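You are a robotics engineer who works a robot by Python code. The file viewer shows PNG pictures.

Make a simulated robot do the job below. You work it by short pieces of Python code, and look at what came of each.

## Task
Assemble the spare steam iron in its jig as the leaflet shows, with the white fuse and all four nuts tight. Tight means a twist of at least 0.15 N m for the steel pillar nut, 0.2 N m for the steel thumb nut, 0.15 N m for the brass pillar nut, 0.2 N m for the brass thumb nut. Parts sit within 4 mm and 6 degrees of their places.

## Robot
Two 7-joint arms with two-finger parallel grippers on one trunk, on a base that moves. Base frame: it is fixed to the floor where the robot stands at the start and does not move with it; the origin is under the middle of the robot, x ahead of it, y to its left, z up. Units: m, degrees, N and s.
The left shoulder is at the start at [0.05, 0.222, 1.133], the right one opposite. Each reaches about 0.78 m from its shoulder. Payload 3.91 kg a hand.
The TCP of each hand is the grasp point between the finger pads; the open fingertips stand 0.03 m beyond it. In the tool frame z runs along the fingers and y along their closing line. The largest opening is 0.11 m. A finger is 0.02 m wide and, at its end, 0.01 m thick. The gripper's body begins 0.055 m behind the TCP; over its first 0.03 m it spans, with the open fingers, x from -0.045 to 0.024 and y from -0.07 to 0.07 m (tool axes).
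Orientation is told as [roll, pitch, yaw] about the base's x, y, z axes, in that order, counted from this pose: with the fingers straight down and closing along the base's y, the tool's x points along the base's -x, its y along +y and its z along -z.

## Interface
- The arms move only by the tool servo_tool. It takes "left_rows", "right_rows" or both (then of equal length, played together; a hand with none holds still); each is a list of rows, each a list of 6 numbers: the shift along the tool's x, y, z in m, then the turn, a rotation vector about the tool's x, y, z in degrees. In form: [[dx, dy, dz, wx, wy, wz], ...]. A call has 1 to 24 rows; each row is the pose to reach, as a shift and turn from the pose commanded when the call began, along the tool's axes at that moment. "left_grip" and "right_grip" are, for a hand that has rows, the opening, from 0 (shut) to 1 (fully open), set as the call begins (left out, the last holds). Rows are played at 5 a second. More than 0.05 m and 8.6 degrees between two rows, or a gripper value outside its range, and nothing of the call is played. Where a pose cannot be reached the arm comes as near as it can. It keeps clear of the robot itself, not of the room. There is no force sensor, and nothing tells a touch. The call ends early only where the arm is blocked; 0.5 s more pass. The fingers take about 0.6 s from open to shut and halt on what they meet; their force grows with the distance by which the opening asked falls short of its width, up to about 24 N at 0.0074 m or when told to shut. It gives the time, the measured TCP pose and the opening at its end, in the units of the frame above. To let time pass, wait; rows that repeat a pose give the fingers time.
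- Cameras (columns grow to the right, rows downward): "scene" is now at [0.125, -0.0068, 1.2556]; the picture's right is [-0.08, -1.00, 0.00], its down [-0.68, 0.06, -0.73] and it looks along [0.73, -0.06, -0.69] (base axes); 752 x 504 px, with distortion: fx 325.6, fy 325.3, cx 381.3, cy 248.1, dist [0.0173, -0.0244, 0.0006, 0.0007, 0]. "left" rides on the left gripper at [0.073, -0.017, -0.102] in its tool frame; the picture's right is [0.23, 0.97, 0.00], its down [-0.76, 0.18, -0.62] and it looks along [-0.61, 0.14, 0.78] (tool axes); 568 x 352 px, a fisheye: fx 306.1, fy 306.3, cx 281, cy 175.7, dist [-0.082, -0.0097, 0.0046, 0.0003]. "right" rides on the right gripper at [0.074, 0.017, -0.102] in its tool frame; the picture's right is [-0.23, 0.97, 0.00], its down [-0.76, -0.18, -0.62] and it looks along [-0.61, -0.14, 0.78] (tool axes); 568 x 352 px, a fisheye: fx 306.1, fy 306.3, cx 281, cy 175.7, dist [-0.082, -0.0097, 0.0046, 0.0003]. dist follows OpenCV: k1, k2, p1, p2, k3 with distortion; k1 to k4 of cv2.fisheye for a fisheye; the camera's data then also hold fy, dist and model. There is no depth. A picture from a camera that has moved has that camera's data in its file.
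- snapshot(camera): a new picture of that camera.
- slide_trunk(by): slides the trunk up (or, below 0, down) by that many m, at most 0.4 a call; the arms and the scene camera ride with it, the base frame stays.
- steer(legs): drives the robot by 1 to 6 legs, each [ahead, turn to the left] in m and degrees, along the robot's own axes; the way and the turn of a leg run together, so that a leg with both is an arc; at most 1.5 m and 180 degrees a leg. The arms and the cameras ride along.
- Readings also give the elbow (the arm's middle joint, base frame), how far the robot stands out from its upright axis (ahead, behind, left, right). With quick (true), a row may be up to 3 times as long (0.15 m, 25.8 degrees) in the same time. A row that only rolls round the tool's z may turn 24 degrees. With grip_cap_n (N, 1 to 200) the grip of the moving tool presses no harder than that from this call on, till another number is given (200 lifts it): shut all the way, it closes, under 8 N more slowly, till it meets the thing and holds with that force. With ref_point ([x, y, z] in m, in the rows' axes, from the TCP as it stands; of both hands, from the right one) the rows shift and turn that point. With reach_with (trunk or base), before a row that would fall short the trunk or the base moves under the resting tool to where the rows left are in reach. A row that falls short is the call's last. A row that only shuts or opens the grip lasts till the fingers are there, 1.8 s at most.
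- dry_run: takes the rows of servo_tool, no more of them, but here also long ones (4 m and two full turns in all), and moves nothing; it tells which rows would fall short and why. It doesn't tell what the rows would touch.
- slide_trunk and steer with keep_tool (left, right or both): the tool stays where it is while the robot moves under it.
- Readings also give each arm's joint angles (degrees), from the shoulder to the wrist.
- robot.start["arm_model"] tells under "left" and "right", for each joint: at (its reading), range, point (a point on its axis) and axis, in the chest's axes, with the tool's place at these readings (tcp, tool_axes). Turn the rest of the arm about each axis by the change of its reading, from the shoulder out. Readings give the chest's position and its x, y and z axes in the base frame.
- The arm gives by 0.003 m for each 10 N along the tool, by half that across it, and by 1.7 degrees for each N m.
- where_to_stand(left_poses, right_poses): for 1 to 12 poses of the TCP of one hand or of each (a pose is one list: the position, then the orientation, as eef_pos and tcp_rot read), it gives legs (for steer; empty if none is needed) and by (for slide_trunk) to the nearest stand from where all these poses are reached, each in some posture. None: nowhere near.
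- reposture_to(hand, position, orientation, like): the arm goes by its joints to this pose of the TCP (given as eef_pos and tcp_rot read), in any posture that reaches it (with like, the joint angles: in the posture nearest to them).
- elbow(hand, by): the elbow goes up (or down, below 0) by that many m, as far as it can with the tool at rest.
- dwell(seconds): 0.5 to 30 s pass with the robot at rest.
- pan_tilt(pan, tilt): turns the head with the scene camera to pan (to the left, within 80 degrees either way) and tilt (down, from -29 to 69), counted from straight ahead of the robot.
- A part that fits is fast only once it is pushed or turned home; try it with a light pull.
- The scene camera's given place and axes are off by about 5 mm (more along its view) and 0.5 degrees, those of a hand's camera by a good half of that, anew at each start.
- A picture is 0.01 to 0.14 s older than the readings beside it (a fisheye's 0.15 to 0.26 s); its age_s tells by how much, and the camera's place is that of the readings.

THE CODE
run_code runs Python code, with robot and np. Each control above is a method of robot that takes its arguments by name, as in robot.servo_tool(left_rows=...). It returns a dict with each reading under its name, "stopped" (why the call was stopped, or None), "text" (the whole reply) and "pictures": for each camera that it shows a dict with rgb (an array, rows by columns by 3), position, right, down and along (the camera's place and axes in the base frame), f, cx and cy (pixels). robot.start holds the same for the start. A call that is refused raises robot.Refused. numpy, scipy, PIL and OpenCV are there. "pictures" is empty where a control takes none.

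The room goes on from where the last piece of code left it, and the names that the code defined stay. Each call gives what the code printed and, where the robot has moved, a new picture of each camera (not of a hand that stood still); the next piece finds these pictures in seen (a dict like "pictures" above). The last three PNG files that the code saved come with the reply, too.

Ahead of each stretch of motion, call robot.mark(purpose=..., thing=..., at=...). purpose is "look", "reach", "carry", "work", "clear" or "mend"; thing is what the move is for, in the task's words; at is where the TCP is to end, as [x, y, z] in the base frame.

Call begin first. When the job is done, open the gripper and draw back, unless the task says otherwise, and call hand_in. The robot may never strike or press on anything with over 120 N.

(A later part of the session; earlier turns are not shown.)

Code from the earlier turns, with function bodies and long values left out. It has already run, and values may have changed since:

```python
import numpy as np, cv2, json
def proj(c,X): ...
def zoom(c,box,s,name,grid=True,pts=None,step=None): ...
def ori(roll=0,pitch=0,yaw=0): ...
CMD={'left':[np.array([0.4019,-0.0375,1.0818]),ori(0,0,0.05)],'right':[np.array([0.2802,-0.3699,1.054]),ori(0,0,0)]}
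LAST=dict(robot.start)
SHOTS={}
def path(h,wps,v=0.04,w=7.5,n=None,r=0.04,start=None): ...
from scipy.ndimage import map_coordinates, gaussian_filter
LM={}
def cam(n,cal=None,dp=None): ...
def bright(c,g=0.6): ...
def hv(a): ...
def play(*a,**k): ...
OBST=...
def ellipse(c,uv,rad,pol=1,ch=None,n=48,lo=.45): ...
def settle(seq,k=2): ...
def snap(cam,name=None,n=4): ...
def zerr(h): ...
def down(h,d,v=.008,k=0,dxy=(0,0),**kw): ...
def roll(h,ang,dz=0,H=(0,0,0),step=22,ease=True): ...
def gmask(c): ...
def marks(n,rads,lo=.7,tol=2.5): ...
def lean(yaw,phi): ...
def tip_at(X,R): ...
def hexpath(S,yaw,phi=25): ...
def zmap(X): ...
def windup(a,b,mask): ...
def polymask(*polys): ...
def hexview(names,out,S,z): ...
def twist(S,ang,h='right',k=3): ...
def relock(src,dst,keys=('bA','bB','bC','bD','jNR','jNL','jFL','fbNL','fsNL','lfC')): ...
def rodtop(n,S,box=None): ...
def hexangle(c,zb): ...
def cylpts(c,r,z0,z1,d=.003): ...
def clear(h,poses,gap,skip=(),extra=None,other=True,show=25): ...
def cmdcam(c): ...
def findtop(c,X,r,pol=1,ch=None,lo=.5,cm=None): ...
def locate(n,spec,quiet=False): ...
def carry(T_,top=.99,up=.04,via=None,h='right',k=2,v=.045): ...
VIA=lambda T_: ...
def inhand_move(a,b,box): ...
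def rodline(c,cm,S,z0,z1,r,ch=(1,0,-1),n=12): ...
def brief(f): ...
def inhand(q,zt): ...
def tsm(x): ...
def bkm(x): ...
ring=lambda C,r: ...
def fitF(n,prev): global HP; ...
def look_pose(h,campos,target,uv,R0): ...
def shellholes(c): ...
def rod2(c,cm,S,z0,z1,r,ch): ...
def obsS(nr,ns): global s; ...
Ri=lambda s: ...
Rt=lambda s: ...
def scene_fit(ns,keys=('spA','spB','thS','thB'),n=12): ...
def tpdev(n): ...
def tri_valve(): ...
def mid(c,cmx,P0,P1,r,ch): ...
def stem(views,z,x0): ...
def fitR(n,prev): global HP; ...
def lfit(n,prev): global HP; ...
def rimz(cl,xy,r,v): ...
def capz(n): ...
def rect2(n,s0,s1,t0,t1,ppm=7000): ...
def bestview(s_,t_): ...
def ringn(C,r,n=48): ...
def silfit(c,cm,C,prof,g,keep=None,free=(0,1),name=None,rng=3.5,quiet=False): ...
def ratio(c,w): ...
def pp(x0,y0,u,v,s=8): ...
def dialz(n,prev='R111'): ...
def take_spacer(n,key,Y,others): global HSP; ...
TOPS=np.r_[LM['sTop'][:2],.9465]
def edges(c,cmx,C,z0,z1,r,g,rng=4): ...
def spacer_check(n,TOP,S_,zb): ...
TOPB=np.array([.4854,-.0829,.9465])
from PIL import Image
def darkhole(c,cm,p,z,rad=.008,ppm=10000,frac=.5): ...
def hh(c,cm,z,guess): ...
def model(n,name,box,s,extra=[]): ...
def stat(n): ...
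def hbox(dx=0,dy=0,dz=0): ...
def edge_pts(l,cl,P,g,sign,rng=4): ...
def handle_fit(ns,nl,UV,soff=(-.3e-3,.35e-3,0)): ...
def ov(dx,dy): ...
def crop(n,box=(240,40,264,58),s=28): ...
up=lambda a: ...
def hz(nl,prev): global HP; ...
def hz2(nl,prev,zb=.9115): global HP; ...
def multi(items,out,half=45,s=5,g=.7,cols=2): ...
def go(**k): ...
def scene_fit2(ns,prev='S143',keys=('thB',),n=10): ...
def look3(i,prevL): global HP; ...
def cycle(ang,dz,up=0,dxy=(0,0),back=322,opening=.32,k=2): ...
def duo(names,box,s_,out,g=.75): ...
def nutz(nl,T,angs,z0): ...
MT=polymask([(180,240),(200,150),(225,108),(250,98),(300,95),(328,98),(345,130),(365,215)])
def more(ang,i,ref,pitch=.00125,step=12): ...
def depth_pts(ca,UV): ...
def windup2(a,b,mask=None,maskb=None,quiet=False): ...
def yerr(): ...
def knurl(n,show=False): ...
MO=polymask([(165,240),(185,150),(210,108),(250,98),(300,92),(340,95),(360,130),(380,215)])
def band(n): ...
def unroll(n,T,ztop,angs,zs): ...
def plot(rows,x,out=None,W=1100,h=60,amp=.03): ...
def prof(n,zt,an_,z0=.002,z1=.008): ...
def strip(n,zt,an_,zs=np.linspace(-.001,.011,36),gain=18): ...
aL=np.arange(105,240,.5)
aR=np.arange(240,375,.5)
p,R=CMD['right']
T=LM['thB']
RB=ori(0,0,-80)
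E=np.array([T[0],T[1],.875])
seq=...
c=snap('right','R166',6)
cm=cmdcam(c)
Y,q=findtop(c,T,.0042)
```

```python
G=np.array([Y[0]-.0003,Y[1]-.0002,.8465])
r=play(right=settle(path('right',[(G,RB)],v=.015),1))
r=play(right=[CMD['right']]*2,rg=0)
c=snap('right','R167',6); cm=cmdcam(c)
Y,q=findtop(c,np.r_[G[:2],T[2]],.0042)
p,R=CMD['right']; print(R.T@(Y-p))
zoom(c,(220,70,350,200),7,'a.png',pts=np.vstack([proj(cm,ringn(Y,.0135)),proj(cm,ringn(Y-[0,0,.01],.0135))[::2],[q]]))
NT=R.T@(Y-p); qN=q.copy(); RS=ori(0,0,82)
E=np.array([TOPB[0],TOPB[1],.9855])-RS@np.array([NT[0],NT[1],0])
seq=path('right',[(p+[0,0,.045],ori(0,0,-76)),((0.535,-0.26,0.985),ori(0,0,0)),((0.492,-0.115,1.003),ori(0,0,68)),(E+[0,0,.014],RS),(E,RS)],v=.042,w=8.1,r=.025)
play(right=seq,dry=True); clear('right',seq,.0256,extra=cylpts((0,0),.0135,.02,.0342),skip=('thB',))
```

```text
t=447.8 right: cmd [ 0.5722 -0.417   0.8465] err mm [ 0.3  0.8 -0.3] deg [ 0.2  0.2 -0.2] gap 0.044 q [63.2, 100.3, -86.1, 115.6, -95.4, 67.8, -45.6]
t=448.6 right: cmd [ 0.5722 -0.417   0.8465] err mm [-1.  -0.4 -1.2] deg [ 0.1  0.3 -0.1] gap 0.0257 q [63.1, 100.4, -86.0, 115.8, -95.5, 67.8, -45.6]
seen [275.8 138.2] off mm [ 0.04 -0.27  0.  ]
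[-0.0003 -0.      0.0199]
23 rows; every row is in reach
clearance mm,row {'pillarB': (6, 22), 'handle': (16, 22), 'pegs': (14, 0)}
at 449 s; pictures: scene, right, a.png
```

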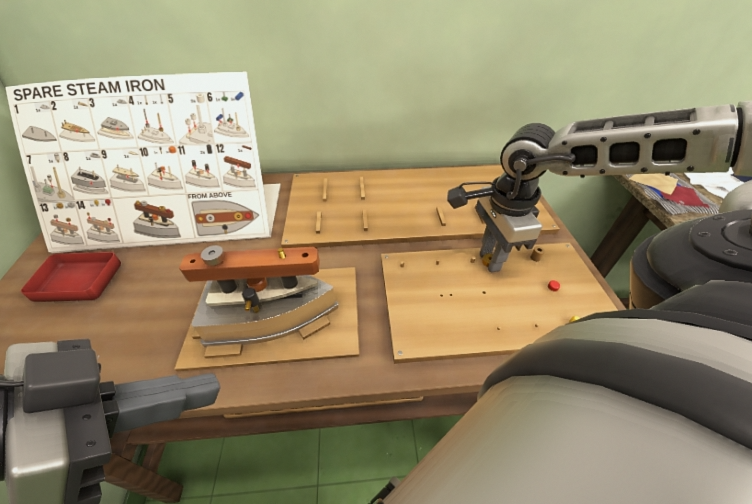

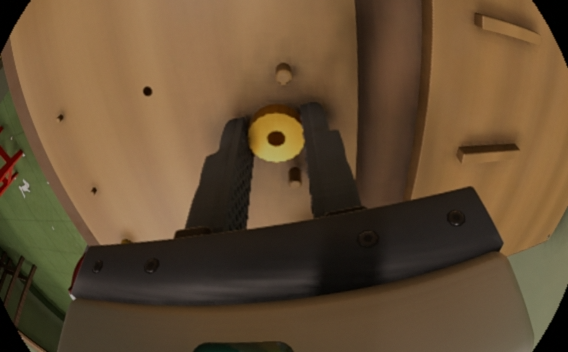

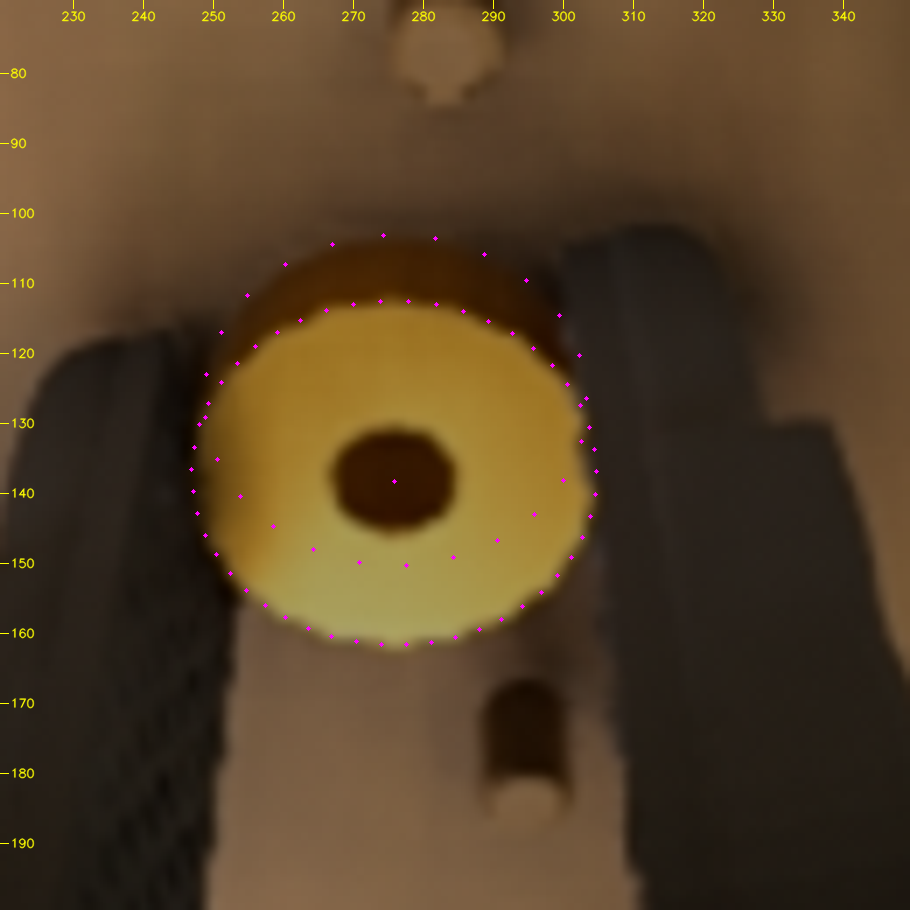

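```python
robot.mark(purpose='carry',thing='brass thumb nut',at=E.tolist())
r=go(right=settle(seq,3))
c,cm,l,cl,s,cs=look3(168,'L150')
p,R=CMD['right']; N0=p+R@NT; print(ellipse(c,qN,8)-qN)
mod=np.vstack([ringn(N0,.0135)[::2],ringn(N0-[0,0,.01],.0135)[::2],ringn(TOPB,.00365)[::4]])
zoom(l,(350,152,405,207),16,'a.png',pts=proj(cl,mod))
zoom(bright(c,.6),(235,80,320,180),10,'b.png',pts=proj(cm,np.vstack([ringn(np.r_[TOPB[:2],.935],.00365)[::3],ringn(N0,.0135)[::2],ringn(N0,.0041)[::4]])))
zoom(s,(250,215,310,275),14,'c.png',pts=proj(cs,mod))
g=l['f32'][...,2]
print('rod L',edges(l,cl,TOPB,.940,.945,.0036,g,rng=2.5))
sd=np.cross([0,0,1],N0-cl['position']); sd/=np.linalg.norm(sd)
for sg in (1,-1):
    P=np.array([N0+sg*sd*.0135-[0,0,z] for z in np.linspace(.002,.008,6)]); E_,nn=edge_pts(l,cl,P,g,1,rng=2.5); k=((proj(cl,P+sd*.001)-proj(cl,P))@nn).mean(); print('nut edge L',sg,np.round((E_-proj(cl,P))@nn/k,2))
```

```text
26 rows; every row is in reach
t=454.4 right: cmd [ 0.4854 -0.0832  0.9855] err mm [-0.5 -1.   1.1] deg [0.1 0.3 0. ] gap 0.0257 q [86.3, 40.0, -77.7, 107.9, -89.5, 100.0, -156.6]
lost thB 0.18
S168 dp [ 0.02  0.03 -0.02  0.01 -0.01 -0.  ] res [-0.5  0.   0.   0.2  0.7 -0.4 -0.2  0.1]
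lost jFL 0.92
L168 dp [-1.27 -0.46 -1.2  -0.01 -0.    0.15] res [ 0.4  0.1  0.1  0.1 -0.1 -0.9  0.7  0.8 -0.5 -0.8  0.2  0.1 -0.7  0.5]
[-0.0249  0.0267]
rod L (np.float64(-0.8272119199180842), np.float64(6.807684054800869), array([0.406 , 0.9139]))
nut edge L 1 [0.85 0.76 0.66 0.6  0.59 0.62]
nut edge L -1 [-1.37 -1.64 -1.79 -1.9  -1.95 -1.99]
at 454 s; pictures: scene, right, a.png, b.png, c.png
```

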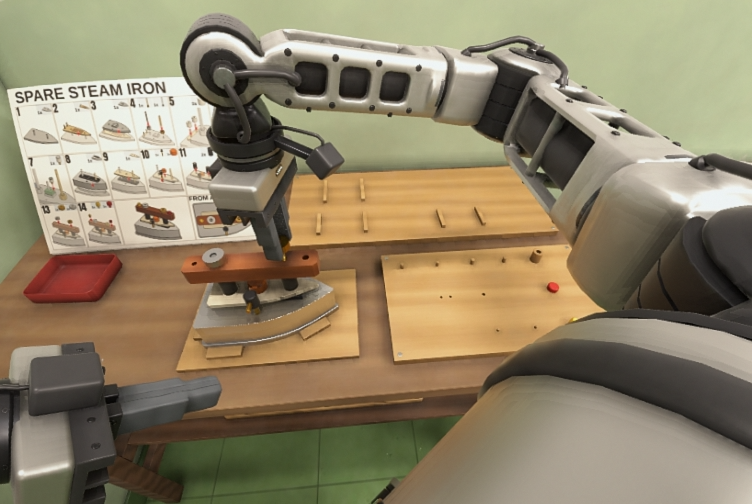

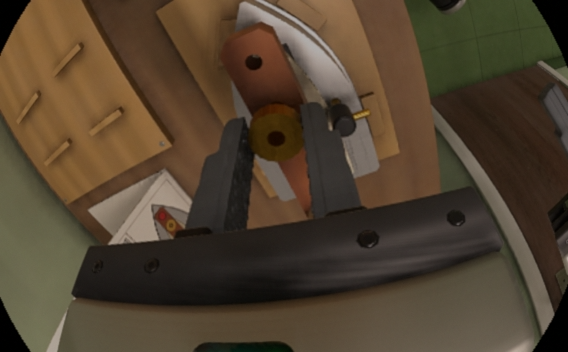

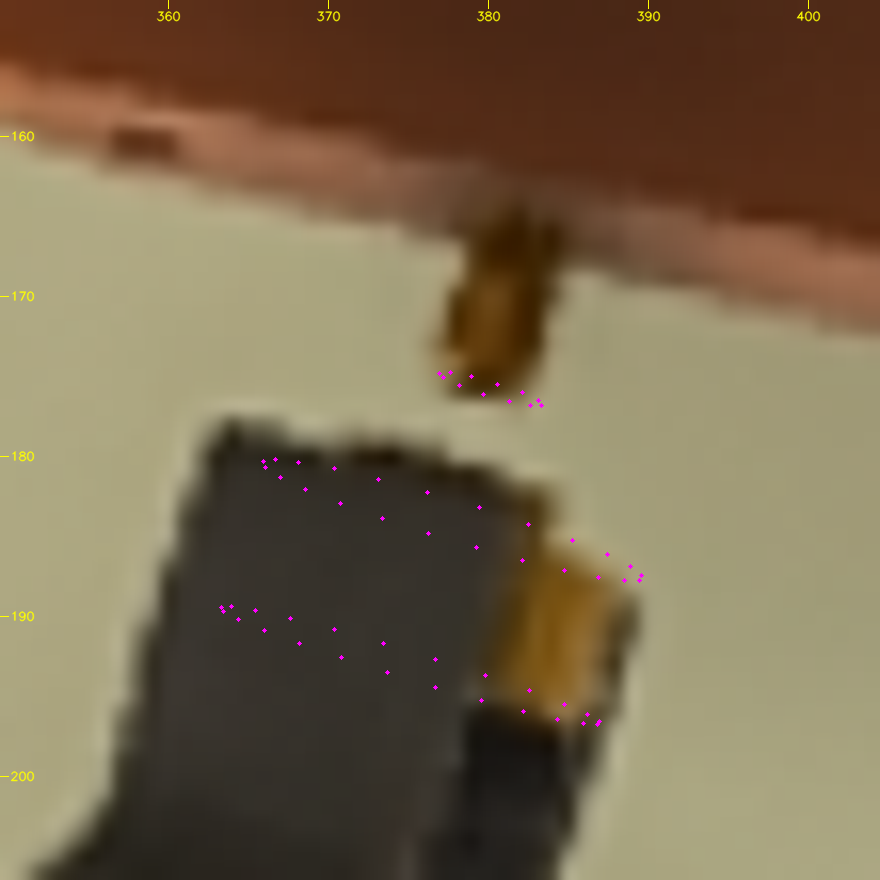

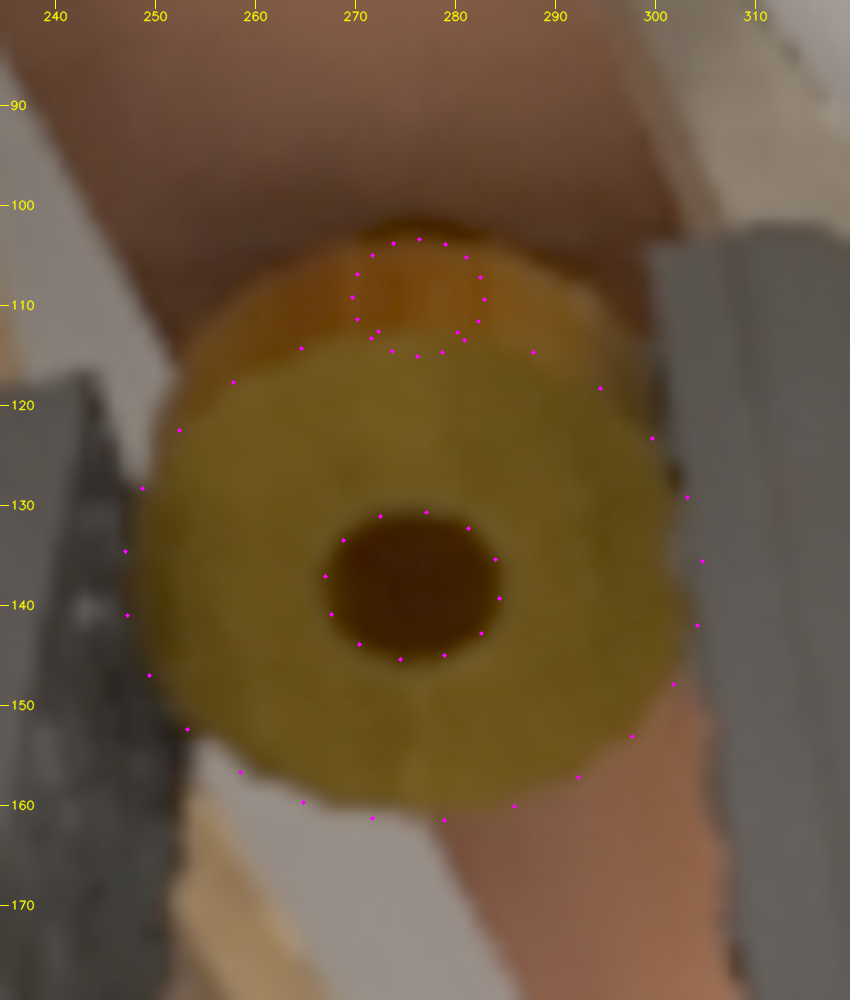

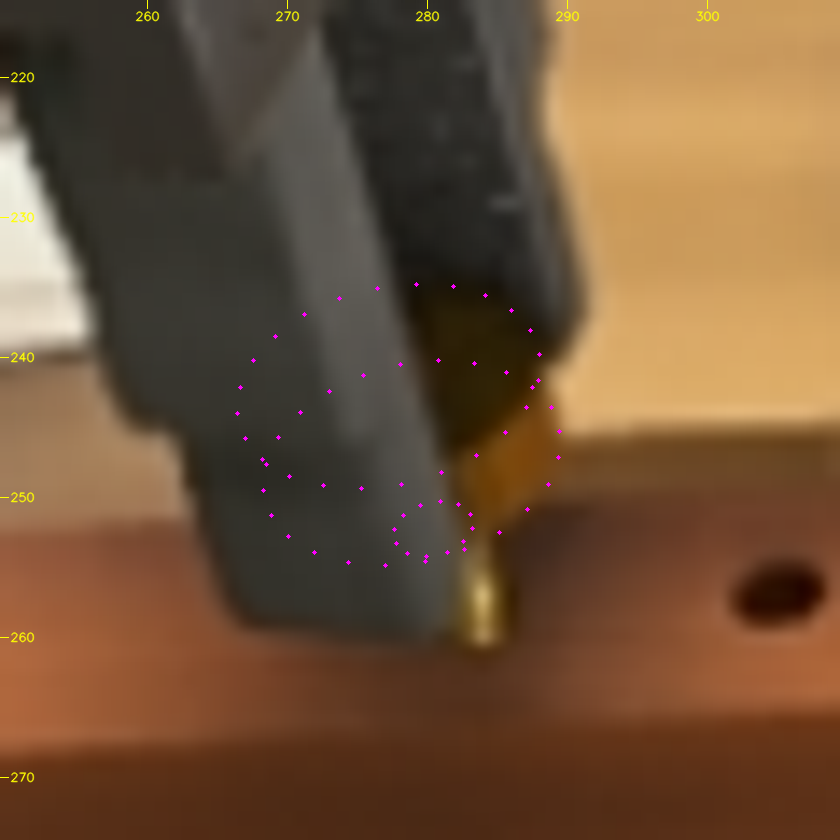

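```python
r=down('right',.0112,v=.004,k=2,dxy=(.0002,-.00025))
print('zerr',zerr('right'))
c,cm,l,cl,s,cs=look3(169,'L168'); print(ellipse(c,qN,8)-qN)
p,R=CMD['right']; N0=p+R@NT
mod=np.vstack([ringn(N0,.0135)[::2],ringn(N0-[0,0,.01],.0135)[::2],ringn(TOPB,.00365)[::4]])
zoom(l,(352,147,407,202),16,'a.png',pts=proj(cl,mod))
```

```text
t=455.7 right: cmd [ 0.4856 -0.0834  0.9743] err mm [-1.   0.9  0.3] deg [0.1 0.3 0. ] gap 0.0257 q [85.0, 40.3, -78.5, 108.3, -90.8, 98.8, -156.7]
zerr 0.29999999999996696
lost thB 0.2
S169 dp [ 0.02  0.01  0.    0.   -0.01 -0.  ] res [-0.5  0.1 -0.   0.2  0.7 -0.5 -0.2  0.1]
L169 dp [-1.26 -0.53 -1.25 -0.   -0.    0.17] res [ 0.5  0.   0.1  0.1 -0.1 -0.8  0.8  0.8 -0.6 -0.8  0.2  0.1 -0.7  0.4]
[0.1069 0.4114]
at 456 s; pictures: scene, right, a.png
```

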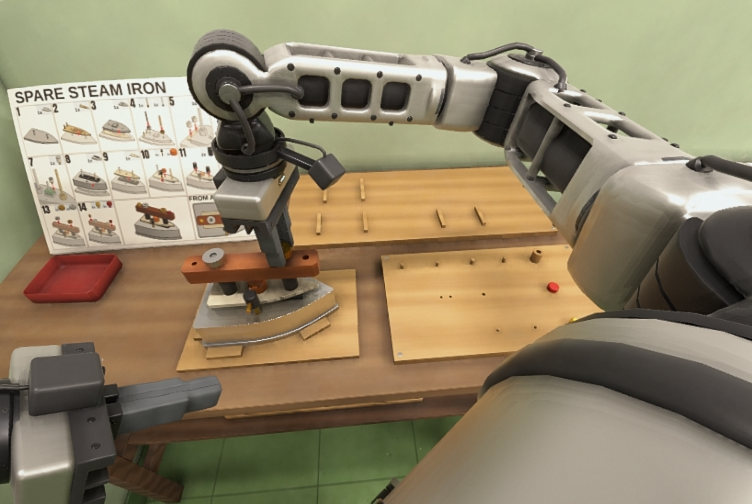

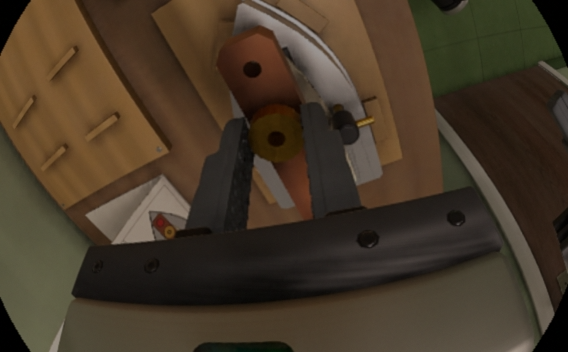

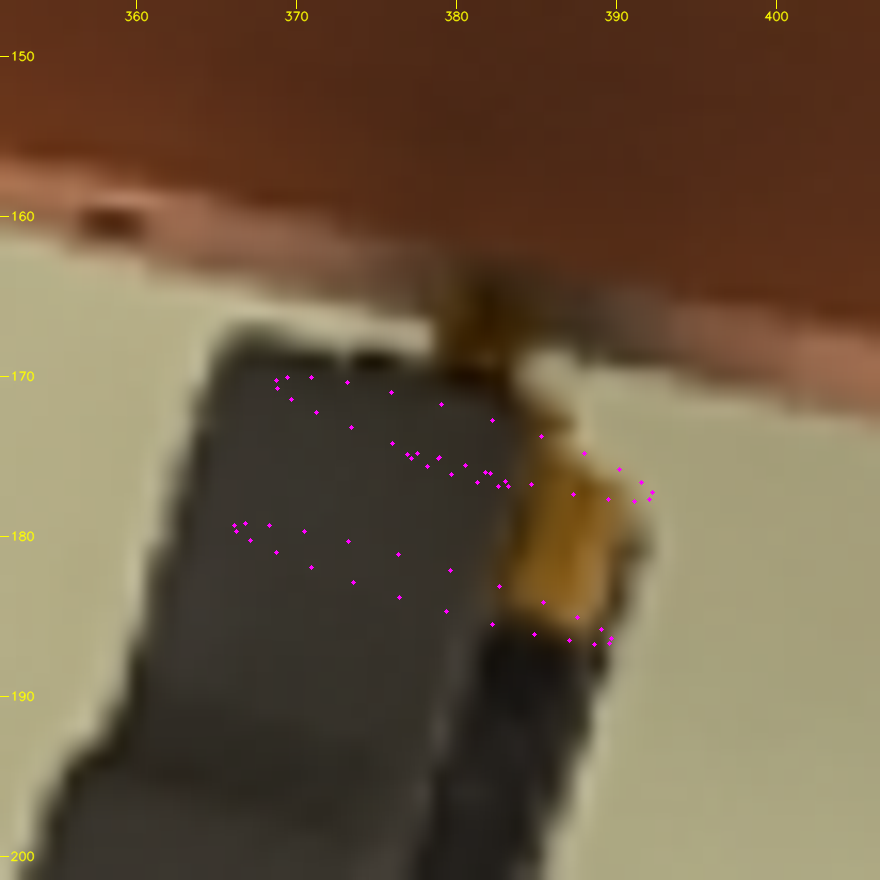

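```python
robot.mark(purpose='work',thing='brass thumb nut',at=[TOPB[0],TOPB[1],.9685])
r=go(right=settle(roll('right',322,.0016,step=23),2))
l=snap('left','L170',8); c=snap('right','R170',6)
HP=[1.5]*3+[.25]*3; lfit('L170','L168'); HP=[.7]*3+[.15]*3
nutz('L170',TOPB,[10,0,-10,-20,-30,-40,-50],.953); print(ellipse(c,qN,8)-qN)
r=cycle(322,.0009,up=.0005,k=0)
r=cycle(322,.0009,k=2)
l=snap('left','L171',8); c=snap('right','R171',6)
HP=[1.5]*3+[.25]*3; lfit('L171','L168'); HP=[.7]*3+[.15]*3
nutz('L171',TOPB,[10,0,-10,-20,-30,-40,-50],.9515); print(ellipse(c,qN,8)-qN)
duo(['L170','L171'],(362,155,400,195),16,'a.png')
```

```text
17 rows; every row is in reach
t=459.2 right: cmd [ 0.4856 -0.0834  0.9727] err mm [-0.4  0.  -0.3] deg [ 0.2  0.  -0. ] gap 0.0256 q [84.2, 40.2, -77.6, 108.3, -91.5, 99.3, 165.4]
L170 dp [-1.37 -0.57 -1.2  -0.01  0.    0.16] res [ 0.4  0.   0.1  0.1 -0.1 -0.9  0.8  0.8 -0.7 -0.8  0.2  0.1 -0.6  0.4]
L170 top [0.9551 0.9551 0.9554 0.9554 0.9552 0.9541 0.9534] disc bottom [0.9424 0.9429 0.9422 0.942  0.9433 0.9428 0.9427]
[0.2331 0.1966]
t=463.1 right: cmd [ 0.4856 -0.0834  0.9732] err mm [ 1.2 -1.   2. ] deg [-0.1  0.   0.3] gap 0.0347 q [86.7, 40.2, -80.4, 108.0, -90.0, 97.9, -157.1]
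t=467.0 right: cmd [ 0.4856 -0.0834  0.9723] err mm [-0.1  0.7 -0.3] deg [-0.1 -0.  -0.2] gap 0.026 q [83.9, 40.0, -77.7, 108.2, -91.9, 99.4, 165.5]
t=470.8 right: cmd [ 0.4856 -0.0834  0.9723] err mm [-0.3  0.6 -0.3] deg [-0.1  0.1 -0. ] gap 0.0349 q [85.0, 40.1, -78.5, 108.1, -91.0, 99.1, -156.6]
t=474.7 right: cmd [ 0.4856 -0.0834  0.9714] err mm [ 0.7 -0.3 -0.8] deg [ 0.   0.  -0.2] gap 0.0257 q [85.3, 40.1, -78.2, 108.2, -90.8, 99.4, 165.5]
L171 dp [-1.24 -0.55 -1.25  0.    0.    0.17] res [ 0.4  0.   0.   0.1 -0.1 -0.8  0.9  0.8 -0.6 -0.8  0.2  0.1 -0.7  0.3]
L171 top [0.9528 0.9531 0.9532 0.9527 0.9524 0.9512 0.9507] disc bottom [0.9407 0.9405 0.9407 0.94   0.9393 0.9387 0.9408]
[0.4302 0.0617]
at 475 s; pictures: scene, right, t.png, a.png
```

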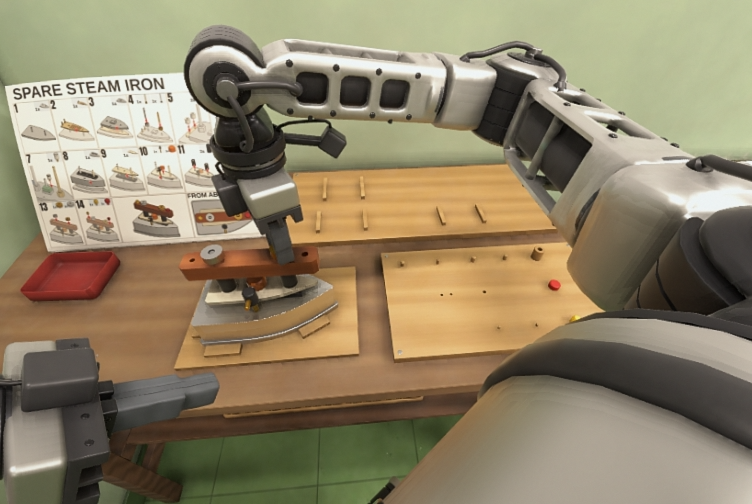

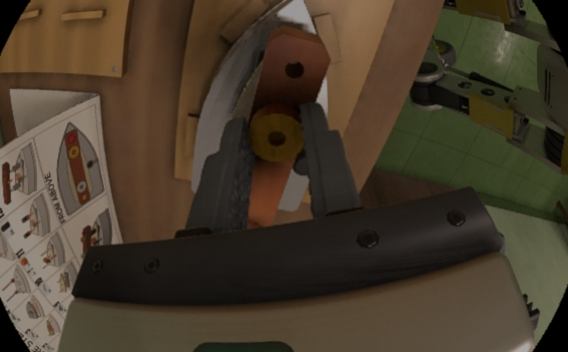

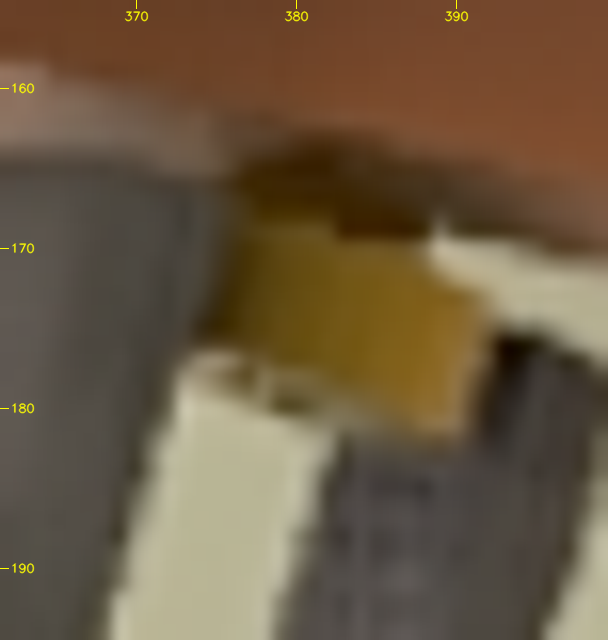

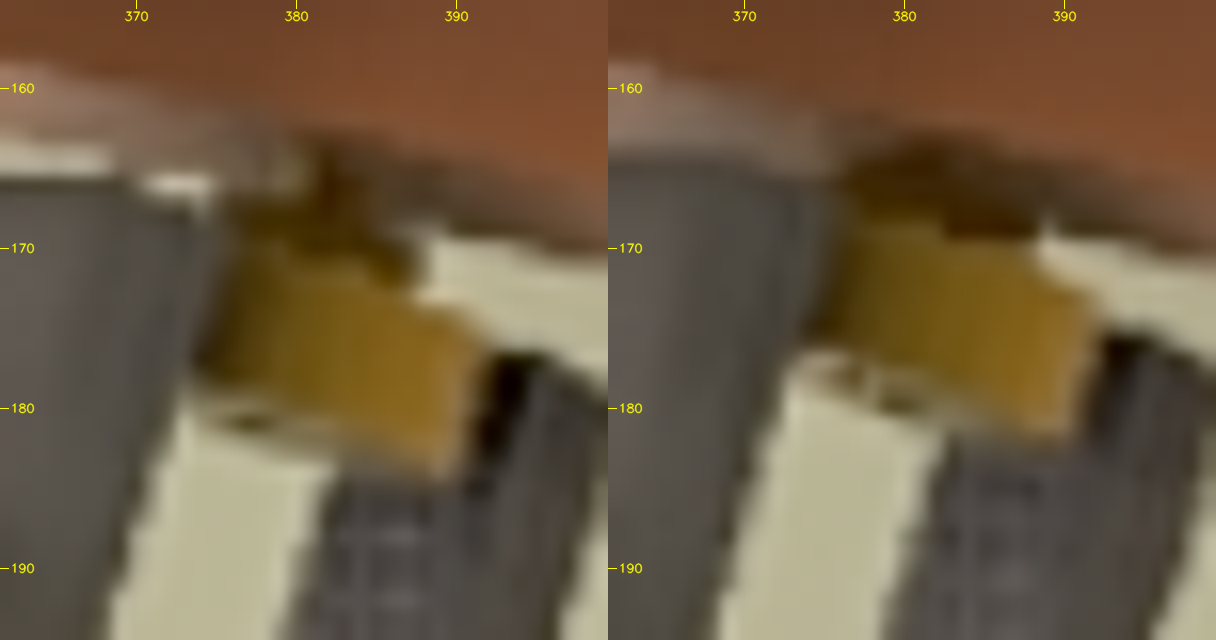

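```python
def unroll2(n,T,ztop,angs,zs):
    cm=cam(n); c=SHOTS[n]
    P=np.array([[np.r_[T[:2],ztop-z]+hv(a)*.0134 for a in angs] for z in zs]); U=proj(cm,P.reshape(-1,3)).reshape(len(zs),len(angs),2)
    return map_coordinates(c['f32'][...,:2].mean(2),[U[...,1],U[...,0]],order=3)
aB=np.arange(95,185,.5)
def profB(n,zt):
    v=unroll2(n,TOPB,zt,aB,np.linspace(.003,.008,10)).mean(0); return v/gaussian_filter(v,10)-1
def nut_check(i,z0):
    global HP
    l=snap('left','L%d'%i,12); c=snap('right','R%d'%i,8)
    HP=[1.5]*3+[.25]*3; lfit('L%d'%i,'L168'); HP=[.7]*3+[.15]*3
    nutz('L%d'%i,TOPB,[10,0,-10,-20,-30,-40,-50],z0); band('R%d'%i)
band('R170'); band('R171')
r=cycle(322,.001,k=3); nut_check(172,.9502)
r=cycle(322,.0009,k=3); nut_check(173,.9492)
duo(['L171','L172','L173'],(366,155,398,190),14,'a.png')
Image.fromarray(plot([(n,profB(n,z)) for n,z in (('L170',.953),('L171',.951),('L172',.950),('L173',.949))],aB,amp=.02)).save('b.png')
```

```text
R170 hole [276.04 138.41] band 5.57
R171 hole [276.24 138.28] band 6.14
t=478.6 right: cmd [ 0.4856 -0.0834  0.9714] err mm [-1.2 -1.2  0.1] deg [0.1 0.2 0.2] gap 0.0345 q [83.9, 40.1, -77.5, 108.2, -91.6, 99.5, -157.0]
t=482.7 right: cmd [ 0.4856 -0.0834  0.9704] err mm [0.5 0.7 0.4] deg [ 0.2  0.  -0.2] gap 0.0239 q [81.3, 39.5, -73.7, 108.3, -93.1, 102.0, 165.5]
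L172 dp [-1.09 -0.23 -1.29 -0.03  0.    0.14] res [ 0.5  0.2  0.1  0.  -0.4 -0.9  0.4  0.7 -0.6 -0.7  0.   0.1  0.   0.3]
L172 top [0.9514 0.9518 0.9521 0.9515 0.9496 0.9498 0.9495] disc bottom [0.9391 0.9395 0.9395 0.9398 0.938  0.9385 0.9377]
R172 hole [275.96 136.19] band 4.22
t=486.6 right: cmd [ 0.4856 -0.0834  0.9704] err mm [0.2 0.7 0.1] deg [ 0.1 -0.   0.2] gap 0.0353 q [82.6, 39.7, -76.3, 108.2, -92.6, 100.3, -156.9]
t=490.7 right: cmd [ 0.4856 -0.0834  0.9695] err mm [ 0.6 -0.2 -0.4] deg [0.3 0.1 0.2] gap 0.0243 q [80.7, 39.6, -74.0, 108.3, -93.8, 101.5, 164.9]
L173 dp [-1.28 -0.5  -1.2  -0.01 -0.    0.17] res [ 0.4  0.1  0.1  0.1 -0.  -0.9  0.8  0.8 -0.6 -0.8  0.2  0.1 -0.7  0.5]
L173 top [0.9508 0.9517 0.9513 0.9514 0.95   0.949  0.9495] disc bottom [0.939  0.9385 0.9386 0.9389 0.9379 0.938  0.9378]
R173 hole [276.1  137.12] band 4.13
at 491 s; pictures: scene, t.png, a.png, b.png
```

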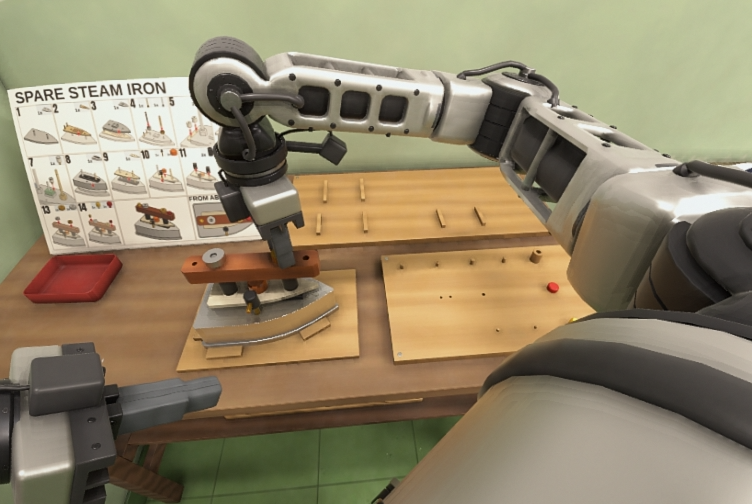

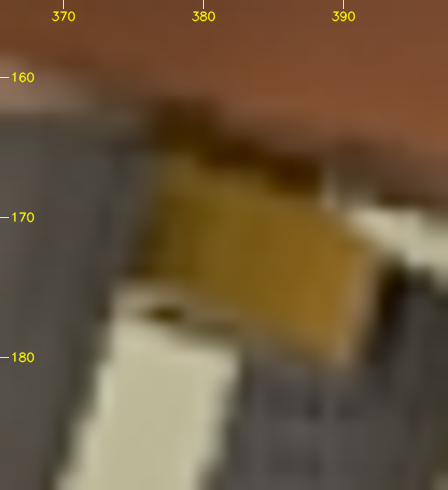

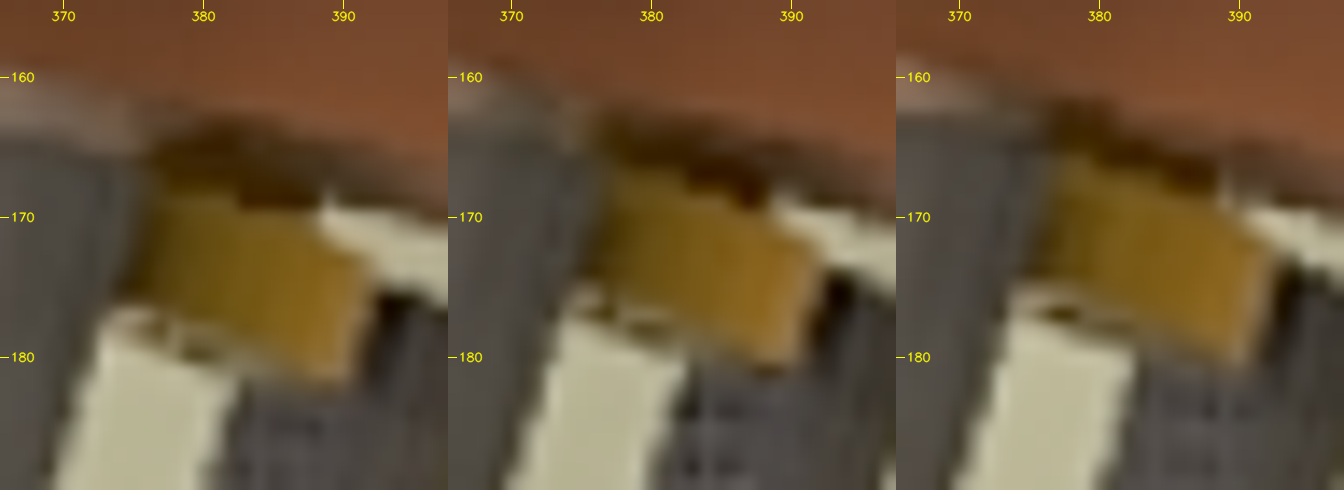

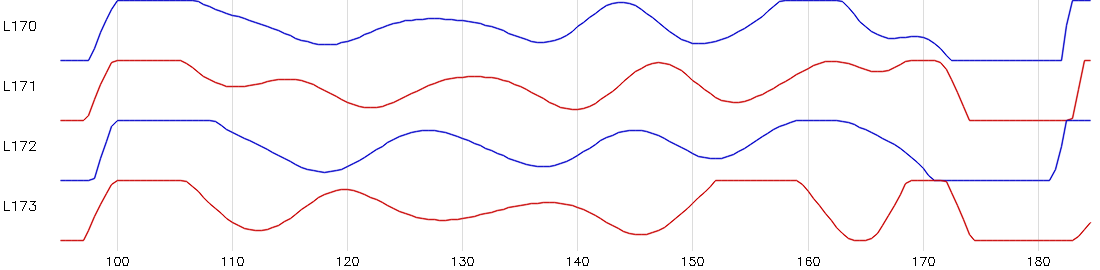

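```python
r=play(right=[CMD['right']]*3,rg=.32)
o=snap('right','R174',12); x=windup2(o,SHOTS['R173'],MO); windup2(SHOTS['R172'],SHOTS['R173'],MT)
nut_check(175,.949)
Image.fromarray(plot([(n,profB(n,z)) for n,z in (('L172',.950),('L173',.949),('L175',.949))],aB,amp=.02)).save('b.png')
```

```text
t=491.7 right: cmd [ 0.4856 -0.0834  0.9695] err mm [ 0.7 -0.2 -0.4] deg [ 0.2  0.1 -0.4] gap 0.0355 q [80.7, 39.6, -74.0, 108.3, -93.8, 101.5, 165.5]
shift mm [-0.04 -0.04  0.04] turn deg [-0.004  0.024  0.686] | 0.40 N m 12543 rel rms 0.11
shift mm [0.12 0.02 0.07] turn deg [-0.045  0.043  0.522] | 0.31 N m 12900 rel rms 0.13
L175 dp [-1.31 -0.54 -1.2  -0.   -0.    0.17] res [ 0.3  0.1  0.1  0.1 -0.  -0.9  0.8  0.8 -0.6 -0.8  0.2  0.1 -0.7  0.4]
L175 top [0.9508 0.9501 0.9509 0.9514 0.9511 0.9502 0.9496] disc bottom [0.939  0.938  0.9388 0.9388 0.9379 0.9376 0.9376]
R175 hole [276.13 137.11] band 4.19
at 492 s; pictures: scene, right, b.png
```

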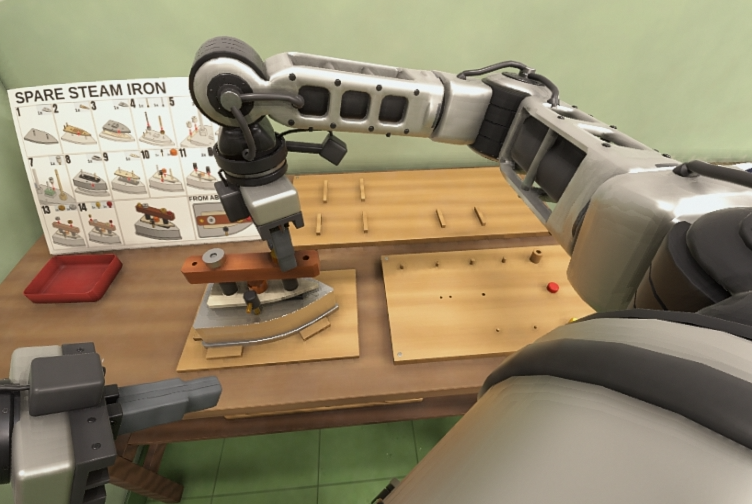

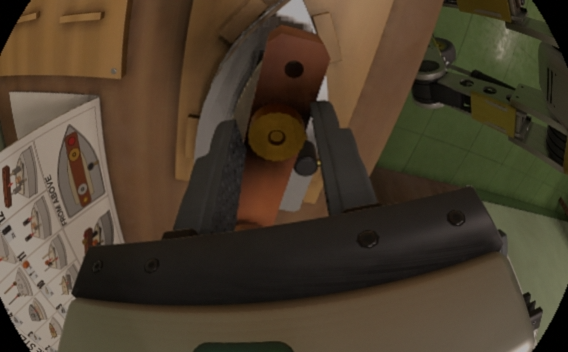

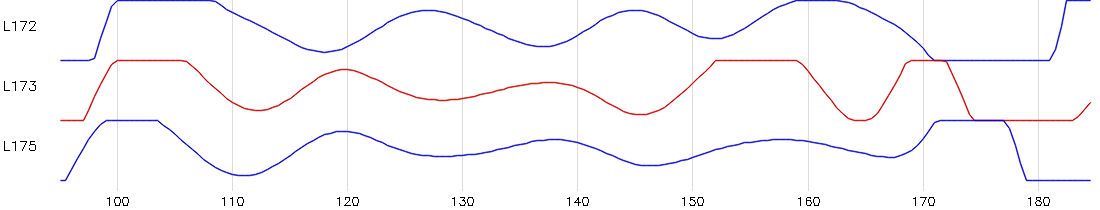

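```python
OBST['thBin']=cylpts(TOPB,.0135,.935,.949); OBST.pop('thB',None)
p,R=CMD['right']; RC=ori(0,0,160); G=np.array([0.4808,0.0032,.9688])
seq=path('right',[(p+[0,0,.027],ori(0,0,124)),(G+[0,0,.027],ori(0,0,157)),(G,RC)],v=.03,w=8,r=.014)
clear('right',seq,.040); print([np.round(q_[0],3).tolist() for q_ in seq])
robot.mark(purpose='reach',thing='steel thumb nut',at=G.tolist())
```

```text
clearance mm,row {'pillarS': (16, 7), 'pillarB': (16, 0), 'handle': (3, 7), 'thSin': (6, 7), 'thBin': (7, 0)}
[[0.486, -0.083, 0.977], [0.485, -0.078, 0.996], [0.484, -0.059, 0.996], [0.483, -0.04, 0.996], [0.482, -0.021, 0.996], [0.481, -0.002, 0.996], [0.481, 0.003, 0.976], [0.481, 0.003, 0.969]]
at 492 s; pictures: none, as the robot has not moved
```

```python
r=go(right=settle(seq,1),rg=.36)
robot.mark(purpose='work',thing='steel thumb nut',at=G.tolist())
r=play(right=[CMD['right']],rg=0); g0=LAST['right_finger_gap']
r=play(right=settle(roll('right',10,0,step=3.4,ease=False),3))
a=snap('right','R176',12); l=snap('left','L176',12)
windup2(SHOTS['R165'],a,MO,MT)
print('gap',g0,LAST['right_finger_gap'],'yerr',yerr())
HP=[1.5]*3+[.25]*3; lfit('L176','L150'); HP=[.7]*3+[.15]*3
Image.fromarray(np.vstack([strip(n,z,aL) for n,z in (('L159',.9487),('L162',.9487),('L165',.9487),('L176',.9487))])).save('a.png')
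```

```text
9 rows; every row is in reach
t=493.7 right: cmd [0.4808 0.0032 0.9688] err mm [-0.1  0.3 -1.3] deg [-0.2  0.1 -0.2] gap 0.0394 q [85.8, 23.6, -80.2, 89.8, -93.8, 98.3, 123.3]
t=494.2 right: cmd [0.4808 0.0032 0.9688] err mm [ 0.6  0.  -0.1] deg [-0.1  0.  -0.2] gap 0.024 q [85.9, 23.6, -80.2, 89.6, -93.8, 98.2, 123.3]
t=495.5 right: cmd [0.4808 0.0032 0.9688] err mm [ 0.3  0.1 -0.1] deg [-0.1  0.   0.5] gap 0.0254 q [85.7, 23.7, -79.9, 89.9, -94.0, 98.2, 132.8]
shift mm [-0.77  0.89  1.82] turn deg [-0.342 -0.41   0.643] | 0.38 N m 6211 rel rms 0.38
gap 0.024 0.0254 yerr 0.5000000000000284
lost jFL 0.92
L176 dp [-1.22 -0.41 -1.32 -0.01 -0.    0.18] res [ 0.3  0.1  0.1  0.1 -0.1 -0.9  0.8  0.9 -0.4 -0.8 -0.   0.1 -0.4  0.4]
at 496 s; pictures: scene, right, a.png
```

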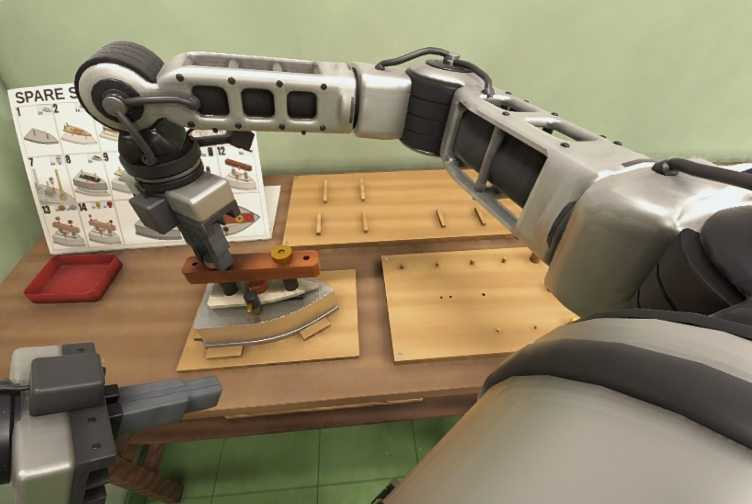

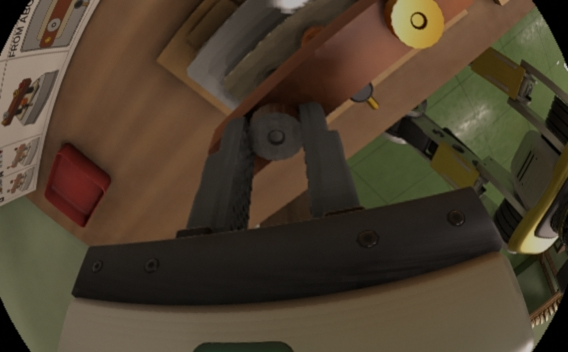

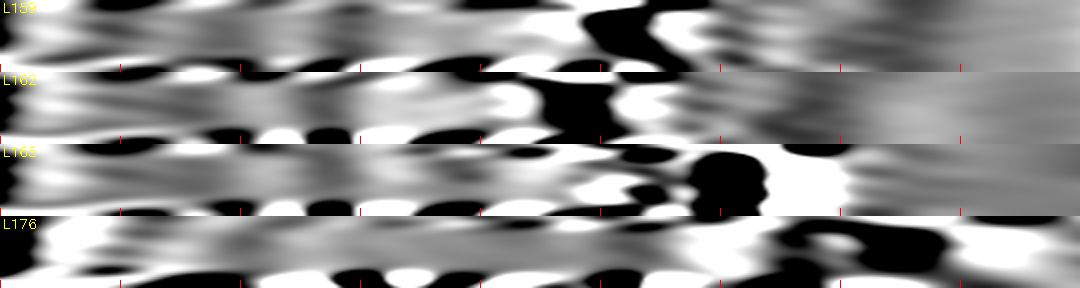

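```python
r=play(right=[CMD['right']]*3,rg=.32)
o=snap('right','R177',12); x=windup2(o,SHOTS['R176'],MO)
# lamp and button shape from stored close views
def fitpart(names,C,prof,gf):
    for n in names:
        c=SHOTS[n]; silfit(c,cam(n),C,prof,gf(c['f32']),free=(0,1,3,4))
gy=lambda f:(f[...,0]+f[...,1]-2*f[...,2])/(f.sum(2)+10)
gr=lambda f:(f[...,0]-f[...,1])/(f.sum(2)+10)
print('lamp'); fitpart(['R58','R59','R71','R144','R145','R146'] if False else ['R58','R59','R71'],np.r_[LM['lamp'][:2],.8123],[(.006,0),(.006,.013),(.0042,.016)],gy)
print('red'); fitpart(['R58','R59','R68','R71'],np.r_[LM['red'][:2],.8123],[(.009,0),(.009,.010),(.0075,.012)],gr)
T=LM['lamp']
for yaw in (-87,-120,-150,-180):
    p,R=CMD['right']; RL=ori(0,0,yaw); E=np.array([T[0],T[1],.875]); ym=(-210+yaw)/2
    seq=path('right',[(p+[0,0,.03],R),((0.50,-0.14,0.997),ori(0,0,-210+(yaw+210)*.3)),((0.50,-0.36,0.93),ori(0,0,-210+(yaw+210)*.7)),((0.452,-0.505,.885),RL),(E,RL),(E-[0,0,.03],RL)],v=.042,w=8.1,r=.025)
    print(yaw,end=' '); play(right=seq,dry=True)
```

```text
t=496.9 right: cmd [0.4808 0.0032 0.9688] err mm [ 0.3 -0.4 -0.3] deg [ 0.1  0.1 -0.1] gap 0.0349 q [85.6, 23.7, -79.9, 89.9, -94.0, 98.2, 133.4]
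shift mm [-0.02  0.59  0.19] turn deg [ 0.013 -0.041  0.643] | 0.38 N m 11484 rel rms 0.10
lamp
fit [ -1.24  -0.97   0.     0.97 -12.89] n 70 mad 0.12
fit [ -1.35  -0.72   0.     1.28 -13.19] n 74 mad 0.12
fit [-0.09 -0.16  0.   -0.95 -3.43] n 67 mad 0.14
red
fit [ -0.12  -3.29   0.    -3.72 -17.53] n 58 mad 0.14
fit [  0.11  -3.08   0.    -3.   -15.7 ] n 61 mad 0.16
fit [ -0.02  -3.46   0.    -6.75 -17.29] n 64 mad 0.26
fit [  1.99  -3.52   0.    -4.96 -20.19] n 60 mad 0.11
-87 19 rows; every row is in reach
-120 16 rows; every row is in reach
-150 16 rows; every row is in reach
-180 16 rows; every row is in reach
at 497 s; pictures: scene, right
```

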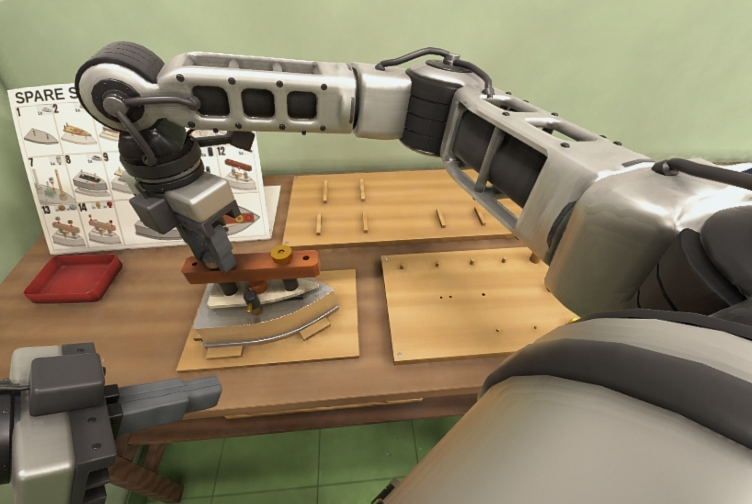

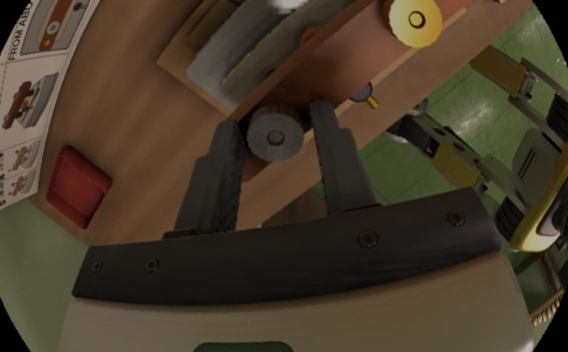

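```python
T=np.array([0.4437,-0.5163,.827]); RL=ori(0,0,-87); E=np.array([T[0],T[1],.872]); yaw=-87
p,R=CMD['right']
seq=path('right',[(p+[0,0,.03],ori(0,0,-207)),((0.50,-0.14,0.997),ori(0,0,-173)),((0.50,-0.36,0.93),ori(0,0,-124)),((0.452,-0.505,.887),ori(0,0,-89)),(E,RL)],v=.042,w=8.1,r=.025)
clear('right',seq+[(E-[0,0,.027],RL)],.033)
robot.mark(purpose='reach',thing='yellow lamp',at=[T[0],T[1],.8453])
r=go(right=settle(seq,3),rg=.27)
c=snap('right','R178',8); cm=cmdcam(c)
PL=[(.006,0),(.006,.0125),(.0042,.015)]
C1,x=silfit(c,cm,np.r_[T[:2],.8123],PL,gy(c['f32']),free=(0,1,3),name='a.png')
C2,x=silfit(c,cm,np.r_[T[:2],.8123],PL,gy(c['f32']),free=(0,1,3,4))
print(C1,C2)
```

```text
clearance mm,row {'pillarS': (13, 0), 'pillarB': (22, 4), 'lamp': (10, 18), 'handle': (8, 0), 'thSin': (3, 0), 'thBin': (18, 5)}
21 rows; every row is in reach
t=501.2 right: cmd [ 0.4437 -0.5163  0.872 ] err mm [-0.9  0.1  0.3] deg [ 0.   0.  -0.3] gap 0.0302 q [68.9, 134.7, -101.0, 135.9, -98.6, 61.4, -53.0]
fit [ 0.8  -0.59  0.    0.76  0.  ] n 60 mad 0.18
fit [ 0.79 -0.64  0.    1.25 -1.76] n 60 mad 0.16
[ 0.4445 -0.5169  0.8123] [ 0.4445 -0.5169  0.8123]
at 501 s; pictures: scene, right, a.png
```

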